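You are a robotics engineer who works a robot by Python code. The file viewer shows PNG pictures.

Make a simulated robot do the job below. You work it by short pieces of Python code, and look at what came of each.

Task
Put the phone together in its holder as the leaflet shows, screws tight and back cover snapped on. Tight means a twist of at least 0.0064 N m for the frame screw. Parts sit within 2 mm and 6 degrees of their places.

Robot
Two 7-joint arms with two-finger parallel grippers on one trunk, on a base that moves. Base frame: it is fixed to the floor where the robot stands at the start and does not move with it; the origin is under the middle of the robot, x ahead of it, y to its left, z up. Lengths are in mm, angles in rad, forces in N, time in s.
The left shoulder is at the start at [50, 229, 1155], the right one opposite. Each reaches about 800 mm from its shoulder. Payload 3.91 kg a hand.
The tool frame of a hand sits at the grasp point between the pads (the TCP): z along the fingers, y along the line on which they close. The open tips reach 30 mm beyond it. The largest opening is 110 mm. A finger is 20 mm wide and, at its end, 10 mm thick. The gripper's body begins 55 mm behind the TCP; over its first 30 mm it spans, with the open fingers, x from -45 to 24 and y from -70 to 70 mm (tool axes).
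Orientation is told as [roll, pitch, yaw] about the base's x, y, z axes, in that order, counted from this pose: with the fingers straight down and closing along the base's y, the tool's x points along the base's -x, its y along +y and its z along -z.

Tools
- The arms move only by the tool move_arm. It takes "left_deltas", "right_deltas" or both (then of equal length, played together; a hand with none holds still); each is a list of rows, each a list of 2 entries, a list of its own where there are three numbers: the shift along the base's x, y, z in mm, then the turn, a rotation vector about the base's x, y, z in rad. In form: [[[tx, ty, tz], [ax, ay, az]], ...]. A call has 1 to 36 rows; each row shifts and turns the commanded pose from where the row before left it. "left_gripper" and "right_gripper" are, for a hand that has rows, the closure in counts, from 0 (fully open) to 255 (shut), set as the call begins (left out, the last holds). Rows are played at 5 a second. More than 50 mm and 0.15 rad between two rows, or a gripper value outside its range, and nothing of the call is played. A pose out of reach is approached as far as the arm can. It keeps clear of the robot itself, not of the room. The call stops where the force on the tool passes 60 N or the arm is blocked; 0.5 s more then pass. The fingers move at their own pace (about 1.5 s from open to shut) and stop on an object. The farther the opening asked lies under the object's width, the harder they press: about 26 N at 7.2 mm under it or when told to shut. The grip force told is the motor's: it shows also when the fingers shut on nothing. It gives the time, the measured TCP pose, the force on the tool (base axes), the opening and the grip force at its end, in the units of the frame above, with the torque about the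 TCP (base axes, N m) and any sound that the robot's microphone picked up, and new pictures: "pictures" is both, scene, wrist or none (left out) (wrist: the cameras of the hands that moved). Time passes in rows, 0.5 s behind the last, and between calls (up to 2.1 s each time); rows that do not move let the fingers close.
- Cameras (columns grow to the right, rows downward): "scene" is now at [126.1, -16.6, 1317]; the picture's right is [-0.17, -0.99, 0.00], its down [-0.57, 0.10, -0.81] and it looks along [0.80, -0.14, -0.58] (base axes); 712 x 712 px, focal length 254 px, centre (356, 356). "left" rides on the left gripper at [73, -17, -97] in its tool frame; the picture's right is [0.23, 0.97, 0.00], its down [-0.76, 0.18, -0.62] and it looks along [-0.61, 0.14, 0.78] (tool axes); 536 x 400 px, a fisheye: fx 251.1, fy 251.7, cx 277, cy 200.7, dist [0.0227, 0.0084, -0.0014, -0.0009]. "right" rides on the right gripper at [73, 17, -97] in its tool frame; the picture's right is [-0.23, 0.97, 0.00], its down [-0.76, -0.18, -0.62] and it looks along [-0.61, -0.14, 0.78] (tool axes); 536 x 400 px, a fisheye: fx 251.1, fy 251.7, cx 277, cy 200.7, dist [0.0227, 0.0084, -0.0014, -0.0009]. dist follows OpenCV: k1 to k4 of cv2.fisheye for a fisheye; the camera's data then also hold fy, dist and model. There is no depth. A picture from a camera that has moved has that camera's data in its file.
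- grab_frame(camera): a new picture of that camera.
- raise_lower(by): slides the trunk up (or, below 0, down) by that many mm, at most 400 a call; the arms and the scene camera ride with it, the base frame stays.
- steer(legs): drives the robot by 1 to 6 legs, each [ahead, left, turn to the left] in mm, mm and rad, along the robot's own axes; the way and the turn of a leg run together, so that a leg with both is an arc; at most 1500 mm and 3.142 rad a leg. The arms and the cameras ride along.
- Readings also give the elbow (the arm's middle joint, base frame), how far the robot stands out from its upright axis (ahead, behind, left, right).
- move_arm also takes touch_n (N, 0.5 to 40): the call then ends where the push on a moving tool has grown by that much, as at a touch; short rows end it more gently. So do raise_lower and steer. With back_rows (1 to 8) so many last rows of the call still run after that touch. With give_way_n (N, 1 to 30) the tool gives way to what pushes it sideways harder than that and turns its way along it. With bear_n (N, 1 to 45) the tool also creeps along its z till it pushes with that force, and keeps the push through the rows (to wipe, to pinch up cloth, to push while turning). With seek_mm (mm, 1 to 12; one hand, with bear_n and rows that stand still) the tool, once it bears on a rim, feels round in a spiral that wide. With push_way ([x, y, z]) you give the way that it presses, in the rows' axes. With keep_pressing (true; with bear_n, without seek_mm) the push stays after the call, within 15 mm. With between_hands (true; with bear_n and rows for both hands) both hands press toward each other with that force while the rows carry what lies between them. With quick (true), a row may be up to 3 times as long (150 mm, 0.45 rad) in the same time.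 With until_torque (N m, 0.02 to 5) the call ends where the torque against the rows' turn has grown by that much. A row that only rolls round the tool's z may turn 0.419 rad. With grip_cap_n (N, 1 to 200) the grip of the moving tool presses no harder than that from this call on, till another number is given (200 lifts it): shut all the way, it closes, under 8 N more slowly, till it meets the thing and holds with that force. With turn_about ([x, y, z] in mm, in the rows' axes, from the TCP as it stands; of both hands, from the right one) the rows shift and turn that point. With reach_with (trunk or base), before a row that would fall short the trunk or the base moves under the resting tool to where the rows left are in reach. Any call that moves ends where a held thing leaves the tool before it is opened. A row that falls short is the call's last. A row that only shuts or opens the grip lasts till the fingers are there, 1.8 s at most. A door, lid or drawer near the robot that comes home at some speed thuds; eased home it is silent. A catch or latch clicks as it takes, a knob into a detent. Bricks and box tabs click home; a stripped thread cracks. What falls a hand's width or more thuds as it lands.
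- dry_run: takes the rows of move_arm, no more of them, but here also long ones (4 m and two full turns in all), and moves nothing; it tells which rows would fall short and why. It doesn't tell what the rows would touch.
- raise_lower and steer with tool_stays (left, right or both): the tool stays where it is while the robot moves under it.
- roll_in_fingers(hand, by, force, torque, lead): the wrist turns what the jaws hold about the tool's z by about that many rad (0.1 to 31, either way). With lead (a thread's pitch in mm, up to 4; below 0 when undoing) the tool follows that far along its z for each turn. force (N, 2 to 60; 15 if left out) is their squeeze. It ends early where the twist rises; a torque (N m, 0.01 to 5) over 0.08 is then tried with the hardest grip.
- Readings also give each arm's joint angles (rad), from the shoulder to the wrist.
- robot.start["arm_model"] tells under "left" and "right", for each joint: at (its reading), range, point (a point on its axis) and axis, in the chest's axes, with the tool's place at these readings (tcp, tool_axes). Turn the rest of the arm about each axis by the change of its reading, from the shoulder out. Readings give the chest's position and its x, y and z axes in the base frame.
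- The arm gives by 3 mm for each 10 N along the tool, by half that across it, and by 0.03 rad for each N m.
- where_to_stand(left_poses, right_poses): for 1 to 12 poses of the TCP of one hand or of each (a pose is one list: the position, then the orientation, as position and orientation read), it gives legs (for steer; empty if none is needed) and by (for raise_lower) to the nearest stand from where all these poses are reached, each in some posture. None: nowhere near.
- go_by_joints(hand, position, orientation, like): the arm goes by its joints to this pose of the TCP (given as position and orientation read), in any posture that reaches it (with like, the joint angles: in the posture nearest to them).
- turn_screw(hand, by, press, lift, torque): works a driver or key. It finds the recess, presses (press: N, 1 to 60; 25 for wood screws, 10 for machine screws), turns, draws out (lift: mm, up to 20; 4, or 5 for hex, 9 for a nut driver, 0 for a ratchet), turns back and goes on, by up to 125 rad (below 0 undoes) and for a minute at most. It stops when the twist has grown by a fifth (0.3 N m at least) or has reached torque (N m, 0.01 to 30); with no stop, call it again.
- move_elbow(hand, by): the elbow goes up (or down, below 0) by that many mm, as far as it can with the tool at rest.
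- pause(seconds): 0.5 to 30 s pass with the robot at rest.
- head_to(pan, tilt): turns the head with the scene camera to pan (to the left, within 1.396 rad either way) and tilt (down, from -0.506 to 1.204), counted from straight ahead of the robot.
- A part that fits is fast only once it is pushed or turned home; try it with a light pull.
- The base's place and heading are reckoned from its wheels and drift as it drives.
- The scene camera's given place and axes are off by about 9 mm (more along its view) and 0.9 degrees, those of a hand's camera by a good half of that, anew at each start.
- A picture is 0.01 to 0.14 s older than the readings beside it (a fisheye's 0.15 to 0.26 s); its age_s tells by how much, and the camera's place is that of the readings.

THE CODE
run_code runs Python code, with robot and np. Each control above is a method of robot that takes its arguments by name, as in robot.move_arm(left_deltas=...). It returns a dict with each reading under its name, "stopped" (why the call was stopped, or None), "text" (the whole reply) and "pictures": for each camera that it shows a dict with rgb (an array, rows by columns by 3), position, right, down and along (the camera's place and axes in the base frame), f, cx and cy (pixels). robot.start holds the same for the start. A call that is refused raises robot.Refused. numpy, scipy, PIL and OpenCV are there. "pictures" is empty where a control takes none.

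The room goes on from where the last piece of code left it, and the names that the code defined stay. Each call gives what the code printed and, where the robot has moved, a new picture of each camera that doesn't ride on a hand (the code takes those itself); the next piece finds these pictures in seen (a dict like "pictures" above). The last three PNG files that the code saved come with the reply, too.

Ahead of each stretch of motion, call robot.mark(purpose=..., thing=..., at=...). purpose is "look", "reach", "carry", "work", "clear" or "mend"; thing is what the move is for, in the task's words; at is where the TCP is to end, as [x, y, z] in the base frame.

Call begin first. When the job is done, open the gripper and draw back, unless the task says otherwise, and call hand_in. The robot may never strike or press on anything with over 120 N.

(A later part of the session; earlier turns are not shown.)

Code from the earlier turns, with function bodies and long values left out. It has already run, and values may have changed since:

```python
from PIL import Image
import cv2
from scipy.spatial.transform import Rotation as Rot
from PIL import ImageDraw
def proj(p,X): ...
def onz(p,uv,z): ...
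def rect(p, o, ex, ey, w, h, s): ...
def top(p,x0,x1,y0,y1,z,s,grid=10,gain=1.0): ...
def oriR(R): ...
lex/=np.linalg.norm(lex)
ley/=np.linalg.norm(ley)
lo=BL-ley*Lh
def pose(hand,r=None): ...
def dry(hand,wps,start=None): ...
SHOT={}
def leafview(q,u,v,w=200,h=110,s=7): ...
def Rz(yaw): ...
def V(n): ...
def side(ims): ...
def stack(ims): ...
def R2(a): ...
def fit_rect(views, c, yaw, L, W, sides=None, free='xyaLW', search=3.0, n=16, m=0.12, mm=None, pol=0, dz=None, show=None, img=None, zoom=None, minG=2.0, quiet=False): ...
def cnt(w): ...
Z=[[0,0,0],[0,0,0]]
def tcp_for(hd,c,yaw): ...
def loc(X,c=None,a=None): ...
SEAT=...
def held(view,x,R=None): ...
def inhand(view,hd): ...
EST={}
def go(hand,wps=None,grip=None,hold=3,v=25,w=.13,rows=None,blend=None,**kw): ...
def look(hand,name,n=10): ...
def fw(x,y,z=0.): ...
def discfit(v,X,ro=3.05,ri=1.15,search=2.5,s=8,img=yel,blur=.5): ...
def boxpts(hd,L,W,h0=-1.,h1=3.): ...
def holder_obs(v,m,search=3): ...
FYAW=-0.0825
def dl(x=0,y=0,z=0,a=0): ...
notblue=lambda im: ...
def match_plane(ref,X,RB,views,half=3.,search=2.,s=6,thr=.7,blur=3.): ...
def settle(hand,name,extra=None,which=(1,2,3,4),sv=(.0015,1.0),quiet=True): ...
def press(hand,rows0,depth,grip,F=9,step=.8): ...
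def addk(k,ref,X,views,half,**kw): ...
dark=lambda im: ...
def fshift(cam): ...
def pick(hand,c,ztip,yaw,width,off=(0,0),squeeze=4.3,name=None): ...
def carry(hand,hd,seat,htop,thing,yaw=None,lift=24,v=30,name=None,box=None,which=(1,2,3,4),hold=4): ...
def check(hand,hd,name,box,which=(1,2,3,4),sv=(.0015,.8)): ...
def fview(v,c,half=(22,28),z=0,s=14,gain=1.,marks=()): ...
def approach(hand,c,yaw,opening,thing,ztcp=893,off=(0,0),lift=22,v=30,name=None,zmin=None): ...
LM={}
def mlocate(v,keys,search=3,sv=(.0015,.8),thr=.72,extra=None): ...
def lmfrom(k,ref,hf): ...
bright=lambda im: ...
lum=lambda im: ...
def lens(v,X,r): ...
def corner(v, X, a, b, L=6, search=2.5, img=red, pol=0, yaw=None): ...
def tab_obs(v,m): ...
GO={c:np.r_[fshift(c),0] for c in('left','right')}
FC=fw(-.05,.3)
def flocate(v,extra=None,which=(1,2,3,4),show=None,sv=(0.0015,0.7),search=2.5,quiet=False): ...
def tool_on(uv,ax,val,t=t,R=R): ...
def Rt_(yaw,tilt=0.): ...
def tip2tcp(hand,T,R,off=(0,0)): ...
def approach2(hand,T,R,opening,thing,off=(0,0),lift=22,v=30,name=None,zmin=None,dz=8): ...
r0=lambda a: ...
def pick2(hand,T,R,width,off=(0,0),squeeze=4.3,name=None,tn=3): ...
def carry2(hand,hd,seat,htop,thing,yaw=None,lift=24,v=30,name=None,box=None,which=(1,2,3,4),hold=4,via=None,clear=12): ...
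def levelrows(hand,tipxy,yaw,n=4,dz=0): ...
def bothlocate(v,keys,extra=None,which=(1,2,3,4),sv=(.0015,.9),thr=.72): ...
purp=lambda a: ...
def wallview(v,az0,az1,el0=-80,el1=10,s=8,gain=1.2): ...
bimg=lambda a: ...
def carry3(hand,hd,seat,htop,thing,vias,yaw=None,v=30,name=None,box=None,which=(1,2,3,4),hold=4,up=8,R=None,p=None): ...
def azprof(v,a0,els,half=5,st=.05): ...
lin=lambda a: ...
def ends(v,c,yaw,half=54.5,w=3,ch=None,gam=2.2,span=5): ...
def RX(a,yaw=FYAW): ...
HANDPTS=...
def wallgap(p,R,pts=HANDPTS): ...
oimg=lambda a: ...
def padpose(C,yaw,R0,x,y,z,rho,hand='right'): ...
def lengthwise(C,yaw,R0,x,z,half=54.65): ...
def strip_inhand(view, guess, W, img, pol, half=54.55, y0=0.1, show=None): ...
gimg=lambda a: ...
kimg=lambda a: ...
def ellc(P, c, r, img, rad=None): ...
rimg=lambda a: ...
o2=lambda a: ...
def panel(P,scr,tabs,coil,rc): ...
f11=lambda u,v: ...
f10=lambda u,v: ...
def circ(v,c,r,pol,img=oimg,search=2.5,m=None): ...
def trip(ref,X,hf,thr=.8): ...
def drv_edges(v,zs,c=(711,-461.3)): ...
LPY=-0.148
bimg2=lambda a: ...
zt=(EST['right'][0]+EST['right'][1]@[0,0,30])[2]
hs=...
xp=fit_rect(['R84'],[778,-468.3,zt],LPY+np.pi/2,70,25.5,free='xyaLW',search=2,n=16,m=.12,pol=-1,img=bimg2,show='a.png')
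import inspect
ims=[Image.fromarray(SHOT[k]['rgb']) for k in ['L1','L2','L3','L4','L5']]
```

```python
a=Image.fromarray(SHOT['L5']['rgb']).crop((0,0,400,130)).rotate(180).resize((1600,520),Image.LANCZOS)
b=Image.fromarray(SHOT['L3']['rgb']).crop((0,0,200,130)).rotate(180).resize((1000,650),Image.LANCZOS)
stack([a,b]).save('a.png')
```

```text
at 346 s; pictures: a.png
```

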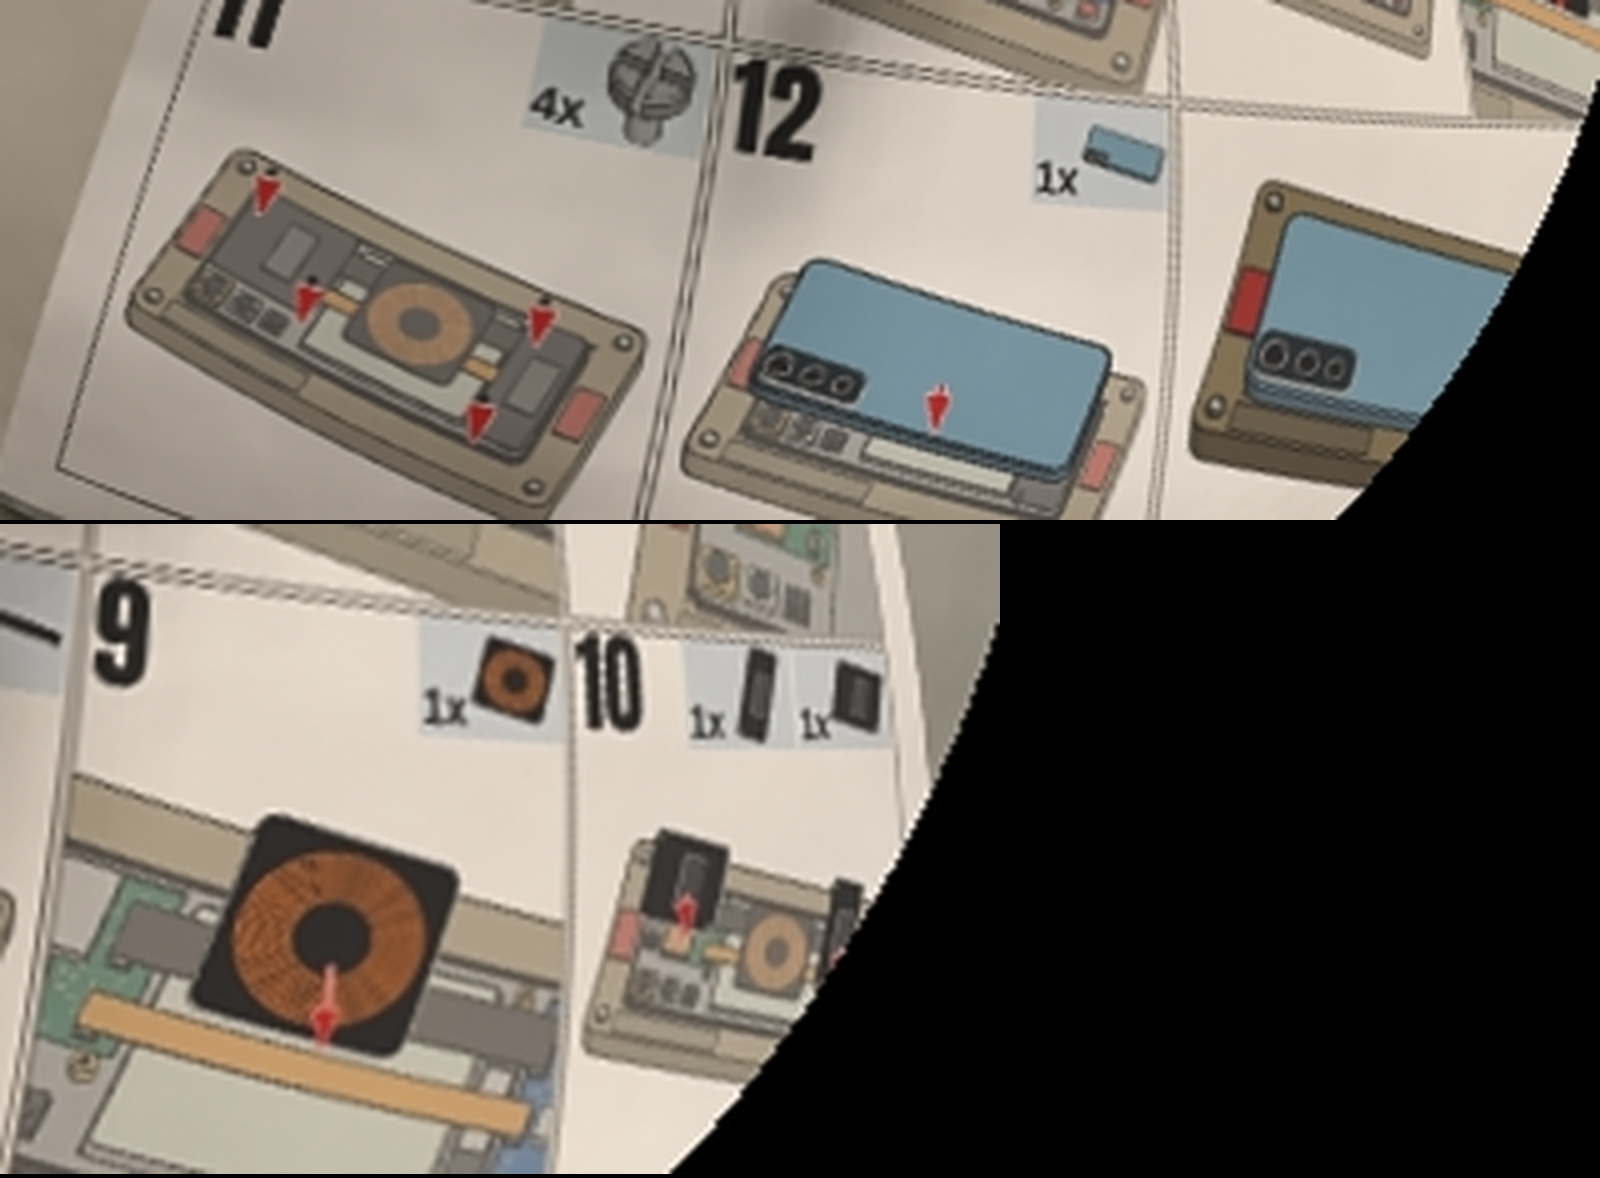

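```python
HD=list(held('R84',xp)); print(HD)
SEAT['lp']=(-0.1,-66.7,70.4,26.0)
p_,R_=tcp_for(HD,fw(-0.1,-66.7,10),FYAW); print(p_,oriR(R_))
R0=EST['right'][1]
def turnz(R,a): return R2(a)@R
vias=[((783.0,-468.5,900),None,13),((782,-462,922),None,20),((735,-385,922),turnz(R0,-.45),30)]
dry('right',[(v[0],v[1] if v[1] is not None else R0) for v in vias]+[(p_+[10,-20,12],R_),(p_,R_)])
```

```text
[array([ 0.91, -3.1 , 30.02]), array([[ 1.  , -0.  ,  0.  ],
       [-0.  , -1.  , -0.01],
       [ 0.  ,  0.01, -1.  ]])]
[ 610.05 -168.18  898.75] [-0.01  0.    3.06]
every row is in reach
at 346 s; pictures: scene
```

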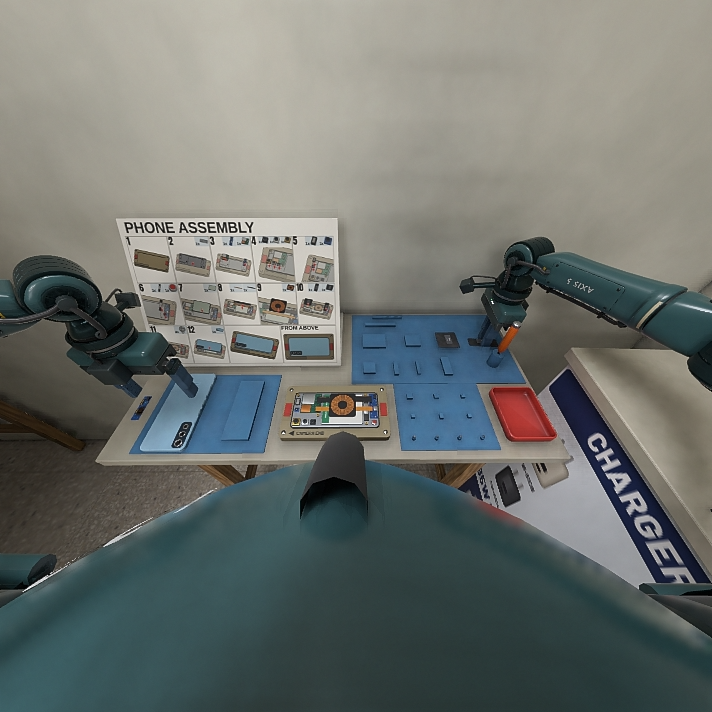

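```python
l=carry3('right',HD,SEAT['lp'],10,'lower plate',vias,name='R85',box=(70.4,26.0))
Image.fromarray(V('R85')['rgb']).resize((1072,800),Image.BICUBIC).save('a.png')
```

```text
t=351.3 right pos [610.0, -169.4, 898.5] ori [-0.005, 0.004, 3.063] F [-0.4, -0.3, -0.2] w 14.5 g 12.9 stopped: None
    ["right joints allow a turn about the tool's z of: [1.571, -4.538]"]
    est [ 610.03 -168.54  898.67] [   -0.63     2.06 -2020.04] M [-0.02, 0.02, 0.0]
R85 ['H1', 'Tr3'] dv [ 1.1  -0.01 -1.57] part [  1.45 -69.43  11.11] yaw -0.5179 tips 11.11
at 351 s; pictures: scene, a.png
```

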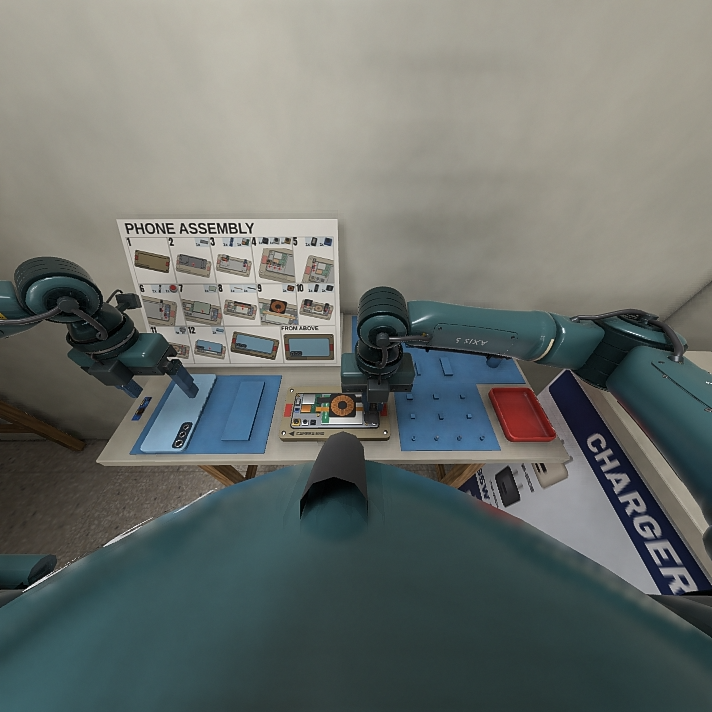

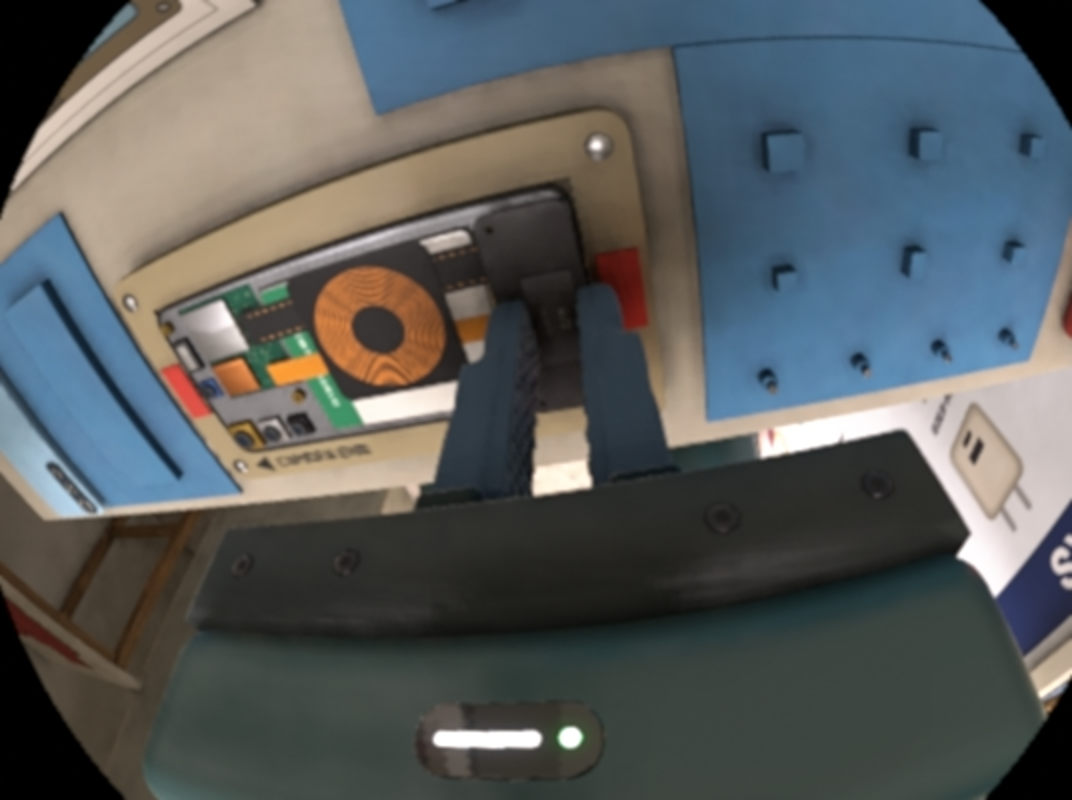

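```python
used=set()
for nm,fn in list(globals().items()):
    if inspect.isfunction(fn):
        def walk(c):
            for x in c.co_names: used.add(x)
            for cc in c.co_consts:
                if inspect.iscode(cc): walk(cc)
        walk(fn.__code__)
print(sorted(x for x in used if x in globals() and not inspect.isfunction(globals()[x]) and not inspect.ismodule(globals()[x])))
```

```text
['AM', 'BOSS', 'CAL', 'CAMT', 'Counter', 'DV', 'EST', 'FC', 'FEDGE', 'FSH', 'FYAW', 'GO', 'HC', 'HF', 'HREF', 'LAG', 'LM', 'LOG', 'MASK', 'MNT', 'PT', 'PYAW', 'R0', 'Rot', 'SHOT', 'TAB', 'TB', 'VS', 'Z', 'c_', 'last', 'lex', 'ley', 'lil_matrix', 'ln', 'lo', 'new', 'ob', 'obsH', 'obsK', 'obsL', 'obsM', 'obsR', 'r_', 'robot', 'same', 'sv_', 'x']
at 351 s; pictures: none, as the robot has not moved
```

```python
R0=np.diag([-1.,1.,-1.])
pm,Rm=pose('right')
EST['right']=[p_+0.3*(pm-p_), Rot.from_rotvec(.3*Rot.from_matrix(Rm@R_.T).as_rotvec()).as_matrix()@R_]
print(EST['right'][0],oriR(EST['right'][1])*1000)
look('right','R85')
bothlocate('R85',[k for k in LM],extra=boxpts(HD,70.4,26.0))
c,a=inhand('R85',HD); print(loc(c,FC,FYAW),a-FYAW)
# plate in hand: compare with R84
x85=fit_rect(['R85'],c,a,70.4,26.0,sides=['+x','+y','-y'],free='xya',search=1.5,show='b.png')
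print(loc(x85[:3],FC,FYAW),x85[3]-FYAW)
```

```text
[ 610.03 -168.54  898.67] [  -6.99    1.38 3059.81]
['n2', 'H2', 'H1', 'H2', 'H4', 'tr', 'tx1', 'tx2', 'F3', 'Tl1', 'Tl3', 'Tl2', 'Tl4', 'Tr1', 'Tr4']
R85 dv [ 1.14  1.17 -0.66] [ 0.8  -0.98 -1.01] pt res [2.04 1.06 0.22 0.83 0.14 0.11 0.24 0.85 0.38 0.38 0.37 0.25 0.35 0.31 0.37] edge rms 0.00 tcp [ 611.17 -169.9   898.76]
[  1.22 -68.37  10.01] 0.0026056054969526288
rect c [ 613.2  -166.97  868.76] yaw -0.0865 L 70.40 W 26.00 med res 0.32 [('R85', '+x', 16), ('R85', '+y', 10), ('R85', '-y', 7)]
[  2.02 -68.57  10.01] -0.0040198611690676345
at 351 s; pictures: b.png
```

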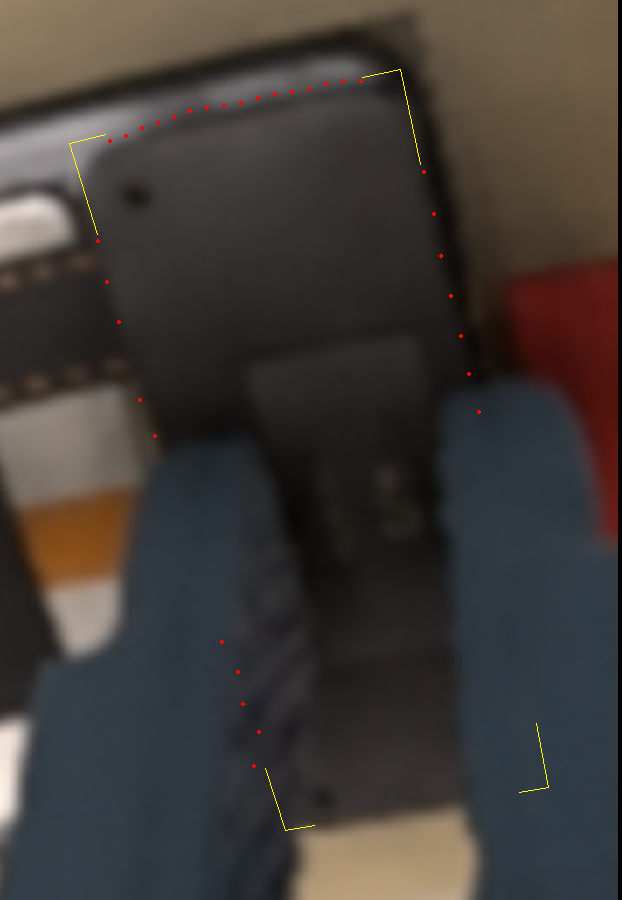

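```python
def darkspot(v,uv0,rad=3.,pol=-1,ch=None):
    im=V(v)['rgb'].astype(np.float32); im=im.mean(2) if ch is None else ch(im)
    u0,v0=np.round(uv0).astype(int); S=10; h=int(rad+4)
    c=cv2.resize(im[v0-h:v0+h+1,u0-h:u0+h+1],None,fx=S,fy=S,interpolation=cv2.INTER_CUBIC)
    d=pol*(cv2.GaussianBlur(c,(0,0),S*.9)-cv2.GaussianBlur(c,(0,0),S*2.0))
    yy,xx=np.mgrid[:d.shape[0],:d.shape[1]]; d[np.hypot(xx-(h+.5)*S,yy-(h+.5)*S)>rad*S]=-1e9
    j,i=np.unravel_index(d.argmax(),d.shape); return np.array([u0-h+(i+.5)/S-.5,v0-h+(j+.5)/S-.5]),float(d.max())
c,a=inhand('R85',HD)
for q in [(30.73,8.66),(-31.2,8.6)]:
    X=c+R2(a)@[q[0],q[1],0]; uv=proj(V('R85'),X); u2,m=darkspot('R85',uv)
    print(uv,u2,m,loc(onz(V('R85'),u2,c[2]),FC,FYAW),loc(X,FC,FYAW))
c4,a4=inhand('R84',HD); print(proj(V('R84'),hs[0]),darkspot('R84',proj(V('R84'),hs[0]),pol=1,ch=lambda im:im[...,2]-im[...,0]))
```

```text
[244.22 114.51] [244.05 114.75] 13.260772705078125 [ 31.82 -59.5   10.01] [ 31.93 -59.63  10.01]
[270.97 201.55] [271.65 204.25] 12.08028793334961 [-32.37 -59.76  10.01] [-30.   -59.85  10.01]
[244.2  114.52] (array([244.25, 114.55]), 14.685809135437012)
at 351 s; pictures: none, as the robot has not moved
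```

```python
ims=[]
for v in ['R83','R84','R85']:
    if v=='R85': c,a=inhand(v,HD)
    else: c,a=xp[:3],xp[3]
    p=V(v); q=dict(p); q['rgb']=np.clip(255*(p['rgb']/255.)**(1/1.6),0,255).astype(np.uint8)
    Rr=R2(a); s=12
    im=rect(q,c+Rr@[42,20,0],Rr@[0,-1,0],Rr@[-1,0,0],40,84,s); I=Image.fromarray(im); d=ImageDraw.Draw(I)
    for (X,Y) in [(30.73,8.66),(-31.2,8.6)]:
        u_,v_=(20-Y)*s,(42-X)*s; d.line([(u_-25,v_),(u_-15,v_)],fill=(0,255,0)); d.line([(u_+25,v_),(u_+15,v_)],fill=(0,255,0))
    for X in (35.2,-35.2): d.line([(0,(42-X)*s),(40,(42-X)*s)],fill=(255,255,0))
    ims.append(I); print(v,p['position'])
side(ims).save('a.png')
```

```text
R83 [ 807.53 -400.68  973.69]
R84 [ 807.59 -400.35  973.72]
R85 [ 681.63 -191.98  999.07]
at 351 s; pictures: a.png
```

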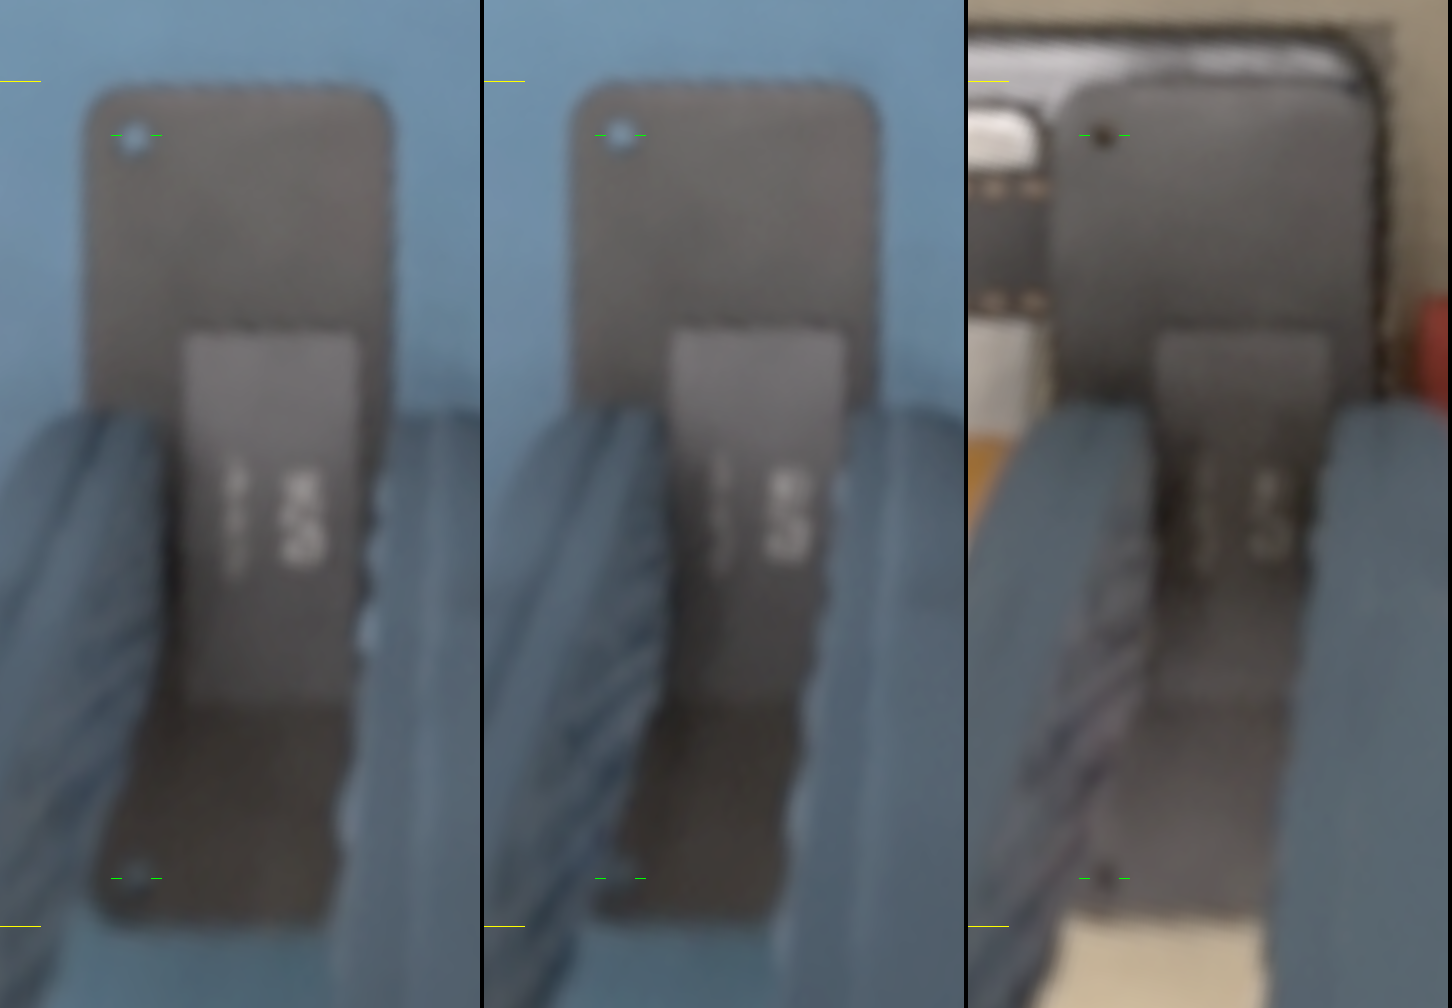

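```python
c,a=inhand('R85',HD); l=loc(c,FC,FYAW)
dx,dy=-0.1-l[0],-66.7-l[1]
rows=[dl(dx/2,dy/2,-1.5,-(a-FYAW)/2)]*2+[dl(z=-1.)]*2+[dl(z=-.6)]*5
r=go('right',rows=rows,hold=2,touch_n=2.5)
look('right','R86'); bothlocate('R86',[k for k in LM],extra=boxpts(HD,70.4,26.0))
c,a=inhand('R86',HD); print(loc(c,FC,FYAW),a-FYAW)
fview('R86',(0,-66),half=(46,26),z=4,s=11,gain=1.5,marks=[SEAT['lp']]).save('a.png')
```

```text
t=353.6 right pos [609.8, -168.0, 892.5] ori [-0.005, 0.002, 3.063] F [-0.7, -0.5, 0.9] w 14.5 g 12.7 stopped: stopped in row 9 (right hand): the force on the tool changed by as much as was asked; the commanded pose now lies on the row's line, as far along as the tool got
    ["right joints allow a turn about the tool's z of: [1.571, -4.538]", 'heard: snap', "stopped in row 9 (right hand): the force on the tool changed by as much as was asked; the commanded pose now lies on the row's line, as far along as the tool got"]
    est [ 609.99 -168.13  892.5 ] [  -6.24    2.38 3058.44] M [-0.01, 0.04, 0.03]
['n2', 'H2', 'H1', 'H2', 'H4', 'tr', 'tx1', 'tx2', 'F3', 'Tl1', 'Tl3', 'Tl2', 'Tl4', 'Tr1', 'Tr4']
R86 dv [ 0.15  1.76 -1.8 ] [ 0.47  0.56 -0.41] pt res [1.84 1.39 0.12 0.86 0.16 0.11 0.08 0.61 0.45 0.67 0.88 0.37 0.49 0.53 0.34] edge rms 0.00 tcp [ 609.62 -168.73  893.16]
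[ -0.42 -67.34   4.4 ] 0.0025008366652255476
at 354 s; pictures: scene, a.png
```

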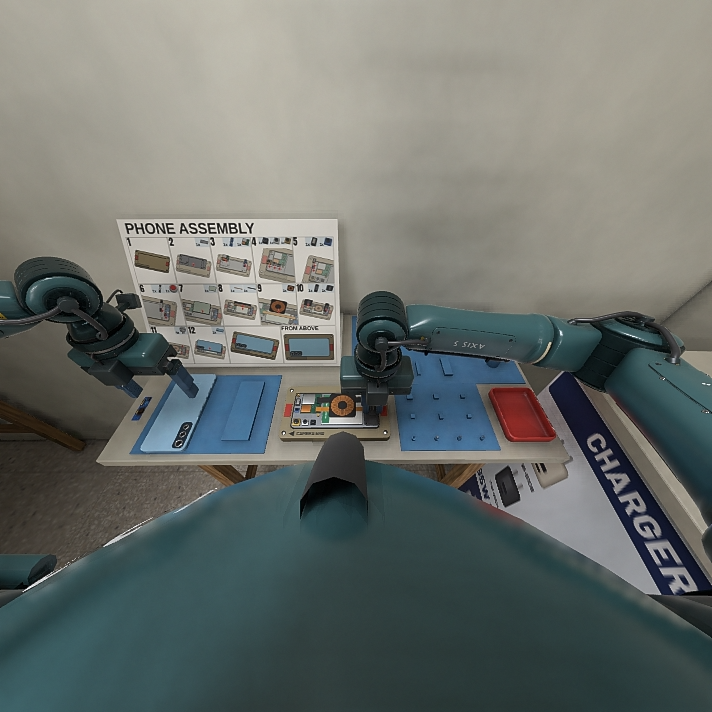

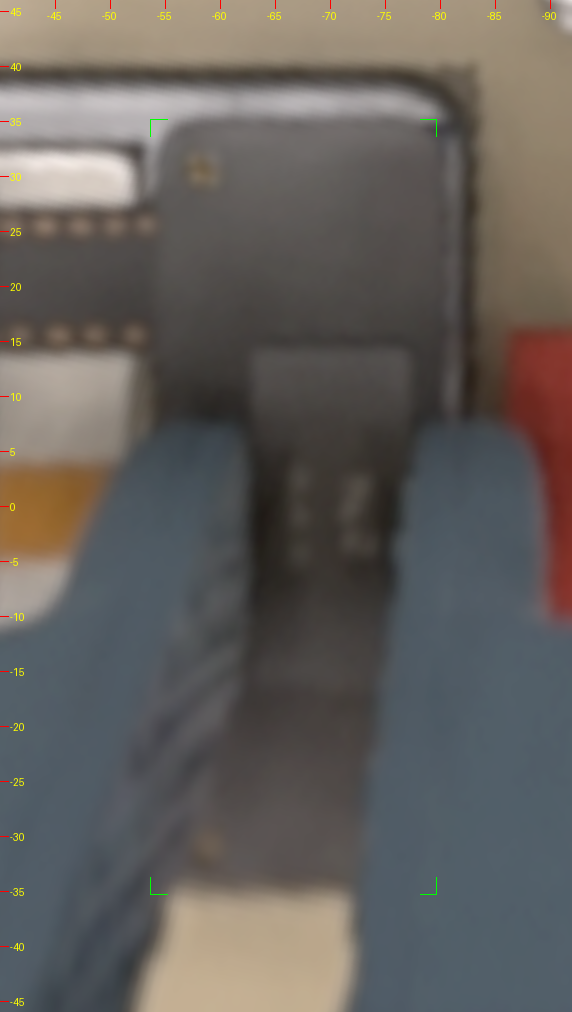

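```python
Tm=np.array([788.48,-381.96,850.9+7]); Rm_=Rz(-3.224)
pt=tip2tcp('right',Tm,Rm_); print(pt,wallgap(pt,Rm_),GO); print(HANDPTS)
dry('right',[(EST['right'][0]+[0,0,20],Rm_),(pt+[0,0,15],Rm_),(pt-[0,0,7],Rm_)])
print(LM.keys())
```

```text
[ 787.8  -381.71  887.9 ] (np.float64(8.3), array([105.,  40., -85.]), 'maxY', np.float64(-196.2)) {'left': array([ 0.44, -0.1 ,  0.  ]), 'right': array([0.7 , 0.19, 0.  ])}
[[ -20.    -57.    -55.  ]
 [ -20.    -57.    -75.  ]
 [ -20.     57.    -55.  ]
 [ -20.     57.    -75.  ]
 [  20.    -57.    -55.  ]
 [  20.    -57.    -75.  ]
 [  20.     57.    -55.  ]
 [  20.     57.    -75.  ]
 [ -24.    -58.    -75.  ]
 [ -24.    -58.   -105.  ]
 [ -24.     58.    -75.  ]
 [ -24.     58.   -105.  ]
 [  24.    -58.    -75.  ]
 [  24.    -58.   -105.  ]
 [  24.     58.    -75.  ]
 [  24.     58.   -105.  ]
 [ -45.    -16.    -57.  ]
 [ -45.    -16.   -100.  ]
 [ -45.     16.    -57.  ]
 [ -45.     16.   -100.  ]
 [ -11.    -72.    -55.  ]
 [ -11.    -72.      9.  ]
 [ -11.     72.    -55.  ]
 [ -11.     72.      9.  ]
 [  11.    -72.    -55.  ]
 [  11.    -72.      9.  ]
 [  11.     72.    -55.  ]
 [  11.     72.      9.  ]
 [ -10.    -65.     30.  ]
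 [ -10.     65.     30.  ]
 [  10.    -65.     30.  ]
 [  10.     65.     30.  ]
 [  50.      0.   -125.  ]
 [  46.05   19.47 -125.  ]
 [  34.84   35.87 -125.  ]
 [  18.12   46.6  -125.  ]
 [  -1.46   49.98 -125.  ]
 [ -20.81   45.46 -125.  ]
 [ -36.87   33.77 -125.  ]
 [ -47.11   16.75 -125.  ]
 [ -49.91   -2.92 -125.  ]
 [ -44.84  -22.13 -125.  ]
 [ -32.68  -37.84 -125.  ]
 [ -15.37  -47.58 -125.  ]
 [   4.37  -49.81 -125.  ]
 [  23.43  -44.17 -125.  ]
 [  38.78  -31.56 -125.  ]
 [  48.01  -13.97 -125.  ]
 [  60.      0.   -190.  ]
 [  55.26   23.37 -190.  ]
 [  41.8    43.04 -190.  ]
 [  21.74   55.92 -190.  ]
 [  -1.75   59.97 -190.  ]
 [ -24.97   54.56 -190.  ]
 [ -44.24   40.53 -190.  ]
 [ -56.53   20.1  -190.  ]
 [ -59.9    -3.5  -190.  ]
 [ -53.81  -26.55 -190.  ]
 [ -39.22  -45.41 -190.  ]
 [ -18.44  -57.1  -190.  ]
 [   5.25  -59.77 -190.  ]
 [  28.11  -53.01 -190.  ]
 [  46.53  -37.88 -190.  ]
 [  57.61  -16.76 -190.  ]
 [  60.     -3.    -85.  ]
 [  60.     -3.   -130.  ]
 [  60.     40.    -85.  ]
 [  60.     40.   -130.  ]
 [ 105.     -3.    -85.  ]
 [ 105.     -3.   -130.  ]
 [ 105.     40.    -85.  ]
 [ 105.     40.   -130.  ]]
every row is in reach
dict_keys(['lab', 'sl', 'n2', 'n3', 'H2', 'st3', 'st4', 'st5', 'st6', 'st7', 'st8', 'st9', 'st10', 'lab2', 'lab3', 'sub'])
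at 354 s; pictures: scene
```

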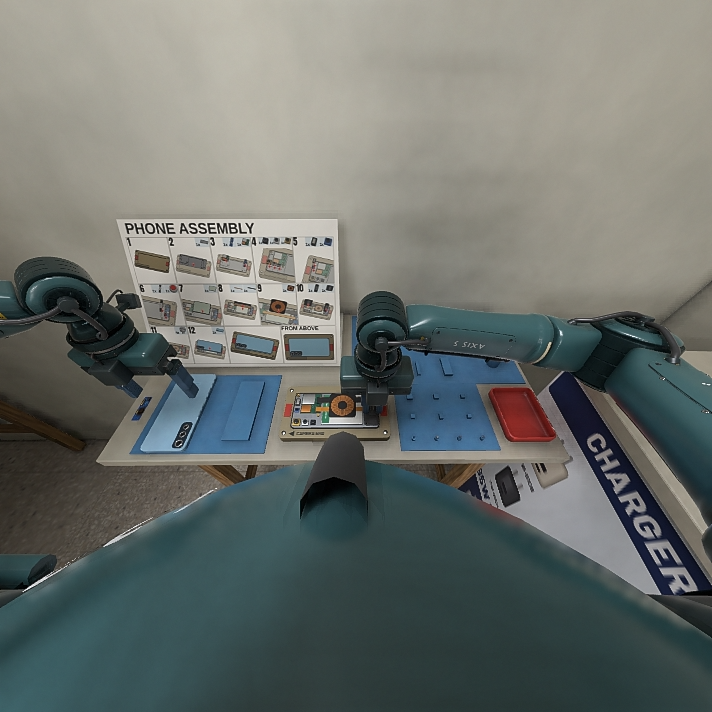

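```python
robot.mark(purpose='clear',thing='lower plate',at=[float(x_) for x_ in EST['right'][0]+[0,0,6]])
go('right',rows=[Z,Z,Z,dl(z=2),dl(z=4)],grip=cnt(22),hold=0)
Tm=np.array([788.48-12,-381.96+1,850.9+9])
approach2('right',Tm,Rm_,22,'upper plate',lift=14,name='R87')
Image.fromarray(V('R87')['rgb']).resize((1072,800),Image.BICUBIC).save('a.png')
```

```text
t=355.2 right pos [608.6, -166.1, 898.6] ori [-0.005, 0.002, 3.063] F [-0.1, -1.3, -0.6] w 22.2 g 0.1 stopped: None
    ["right joints allow a turn about the tool's z of: [1.571, -4.538]"]
    est [ 609.62 -168.73  899.16] [  -5.95    2.48 3060.94] M [0.0, -0.04, 0.0]
t=359.1 right pos [773.8, -379.8, 888.7] ori [0.004, -0.002, 3.053] F [-0.8, 0.2, 0.3] w 22.2 g 0.0 stopped: None
    ["right joints allow a turn about the tool's z of: [2.269, -3.665]"]
    est [ 775.2  -380.44  889.54] [   1.2    -0.6  3057.33] M [-0.03, 0.0, -0.02]
at 359 s; pictures: scene, a.png
```

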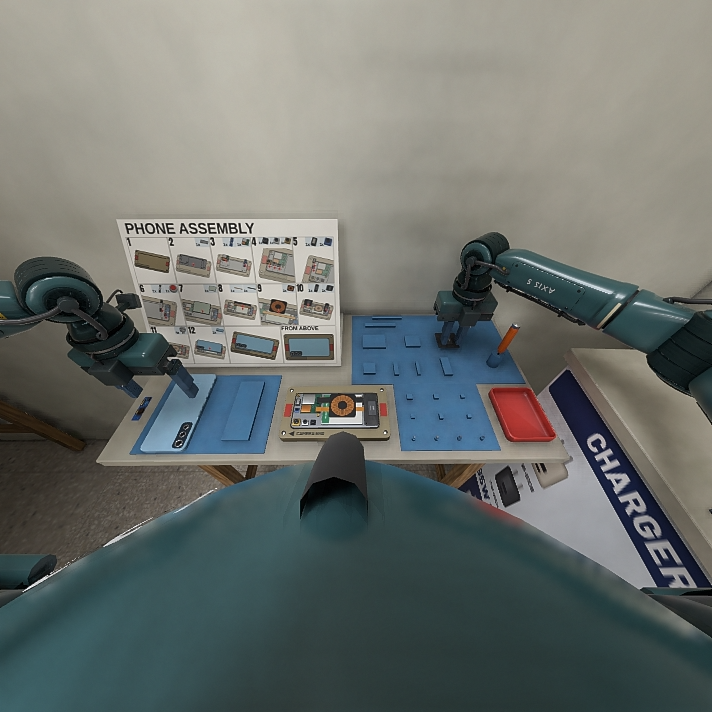

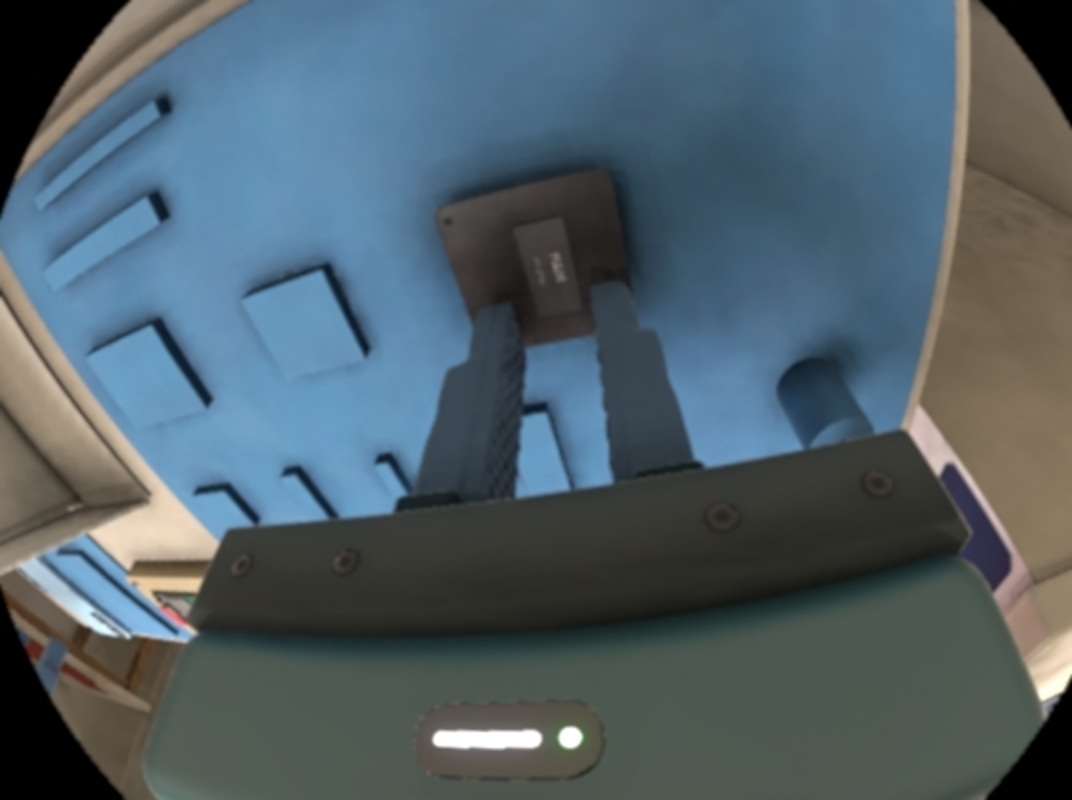

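```python
bothlocate('R87',[k for k in LM if k not in('sub','sl')])
xm=fit_rect(['R87'],(788.5,-378.5,850.9),-0.085,51,51.5,free='xyaLW',search=2.5,img=bimg2,show='a.png')
xq=fit_rect(['R87'],(788.48,-381.96,852.65),-0.085,30.4,14.2,free='xyaLW',search=2,show='b.png')
top(V('R87'),750,825,-415,-340,850.9,12,gain=1.4).save('c.png')
```

```text
['lab', 'st9', 'st10', 'lab2', 'lab3']
R87 dv [ 0.18 -0.64  2.82] [-0.84 -0.13  0.01] pt res [0.3  1.6  0.68 0.18 0.77] edge rms 0.00 tcp [ 775.59 -379.61  889.43]
rect c [ 789.31 -378.73  850.9 ] yaw -0.0834 L 52.66 W 51.83 med res 0.09 [('R87', '+x', 16), ('R87', '+y', 15), ('R87', '-x', 10), ('R87', '-y', 16)]
rect c [ 788.97 -381.58  852.65] yaw -0.0839 L 30.15 W 14.12 med res 0.09 [('R87', '+x', 16), ('R87', '+y', 16), ('R87', '-x', 16), ('R87', '-y', 16)]
at 359 s; pictures: a.png, b.png, c.png
```

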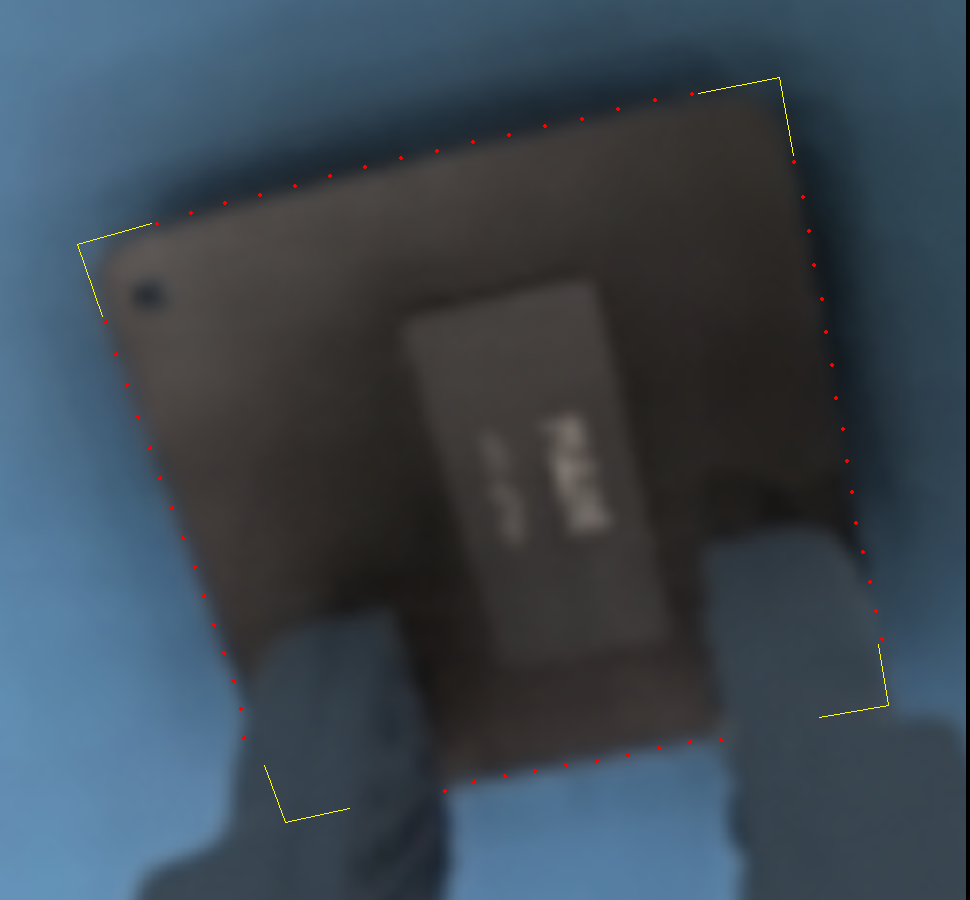

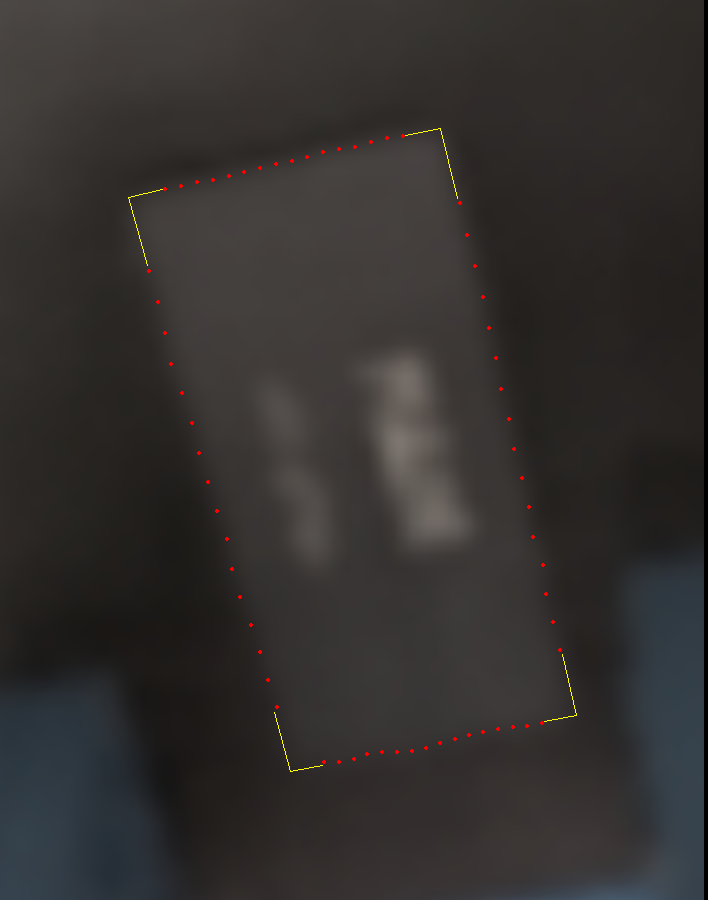

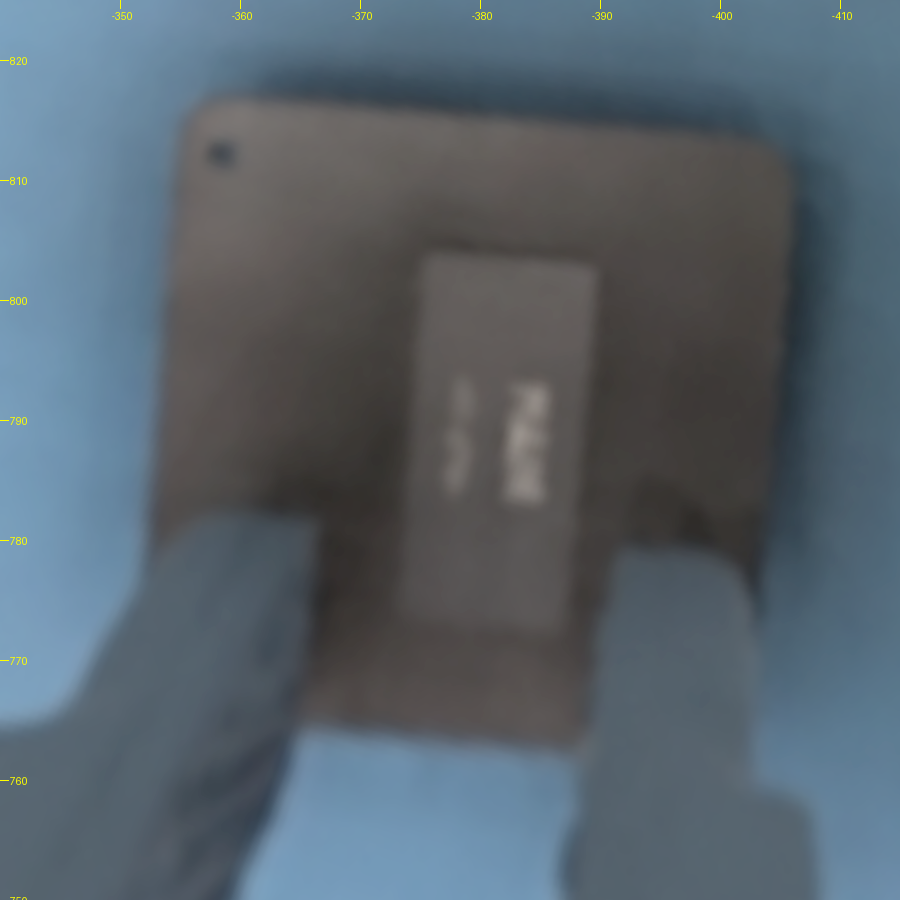

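```python
Rm_=Rz(-np.pi-0.0837)
T=np.r_[xq[:2],850.9]+R2(-0.0837)@[-3,0,0]
tg=tip2tcp('right',T,Rm_); print(tg,wallgap(tg,Rm_))
r=go('right',[(tg+[-2,0,5],Rm_,4.5),(tg+[0,0,2.5],Rm_,3),(tg+[0,0,-2],Rm_,.75)],hold=0,touch_n=2.5)
if r['stopped'] and EST['right'][0][2]<tg[2]+1.2:
    r=go('right',rows=[Z]*5,grip=cnt(10.6),hold=0)
look('right','R88'); bothlocate('R88',[k for k in LM if k not in('sub','sl')])
xq2=fit_rect(['R88'],xq[:3],xq[3],30.15,14.12,sides=['+x','-x'],free='xa',search=2)
xm2=fit_rect(['R88'],xm[:3],xm[3],52.66,51.83,free='xya',search=2.5,img=bimg2,show='a.png')
```

```text
[ 785.3  -381.08  880.9 ] (np.float64(10.8), array([105.,  -3., -85.]), 'maxY', np.float64(-195.8))
t=361.3 right pos [785.7, -381.0, 880.8] ori [-0.006, -0.002, 3.064] F [0.6, -0.1, -0.8] w 22.2 g 0.0 stopped: stopped in row 8 (right hand): the force on the tool changed by as much as was asked; the commanded pose now lies on the row's line, as far along as the tool got
    ["right joints allow a turn about the tool's z of: [2.443, -3.665]", "stopped in row 8 (right hand): the force on the tool changed by as much as was asked; the commanded pose now lies on the row's line, as far along as the tool got"]
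    est [ 785.3  -381.08  880.8 ] [   0.      0.   3057.89] M [-0.01, -0.02, -0.02]
t=362.6 right pos [785.7, -380.9, 880.8] ori [-0.006, -0.002, 3.064] F [0.5, -0.1, 1.1] w 14.0 g 13.5 stopped: None
    ["right joints allow a turn about the tool's z of: [2.443, -3.665]"]
    est [ 785.3  -381.08  880.8 ] [   0.      0.   3057.89] M [-0.02, -0.02, 0.0]
['st9', 'st10']
R88 dv [-0.19 -0.55 -0.13] [-0.64  0.55 -0.59] pt res [0.3  0.41] edge rms 0.00 tcp [ 785.44 -380.38  881.62]
rect c [ 788.6  -381.58  852.65] yaw -0.1082 L 30.15 W 14.12 med res 0.10 [('R88', '+x', 16), ('R88', '-x', 13)]
rect c [ 789.06 -377.65  850.9 ] yaw -0.0792 L 52.66 W 51.83 med res 0.20 [('R88', '+x', 16), ('R88', '+y', 13), ('R88', '-x', 7), ('R88', '-y', 15)]
at 363 s; pictures: scene, a.png
```

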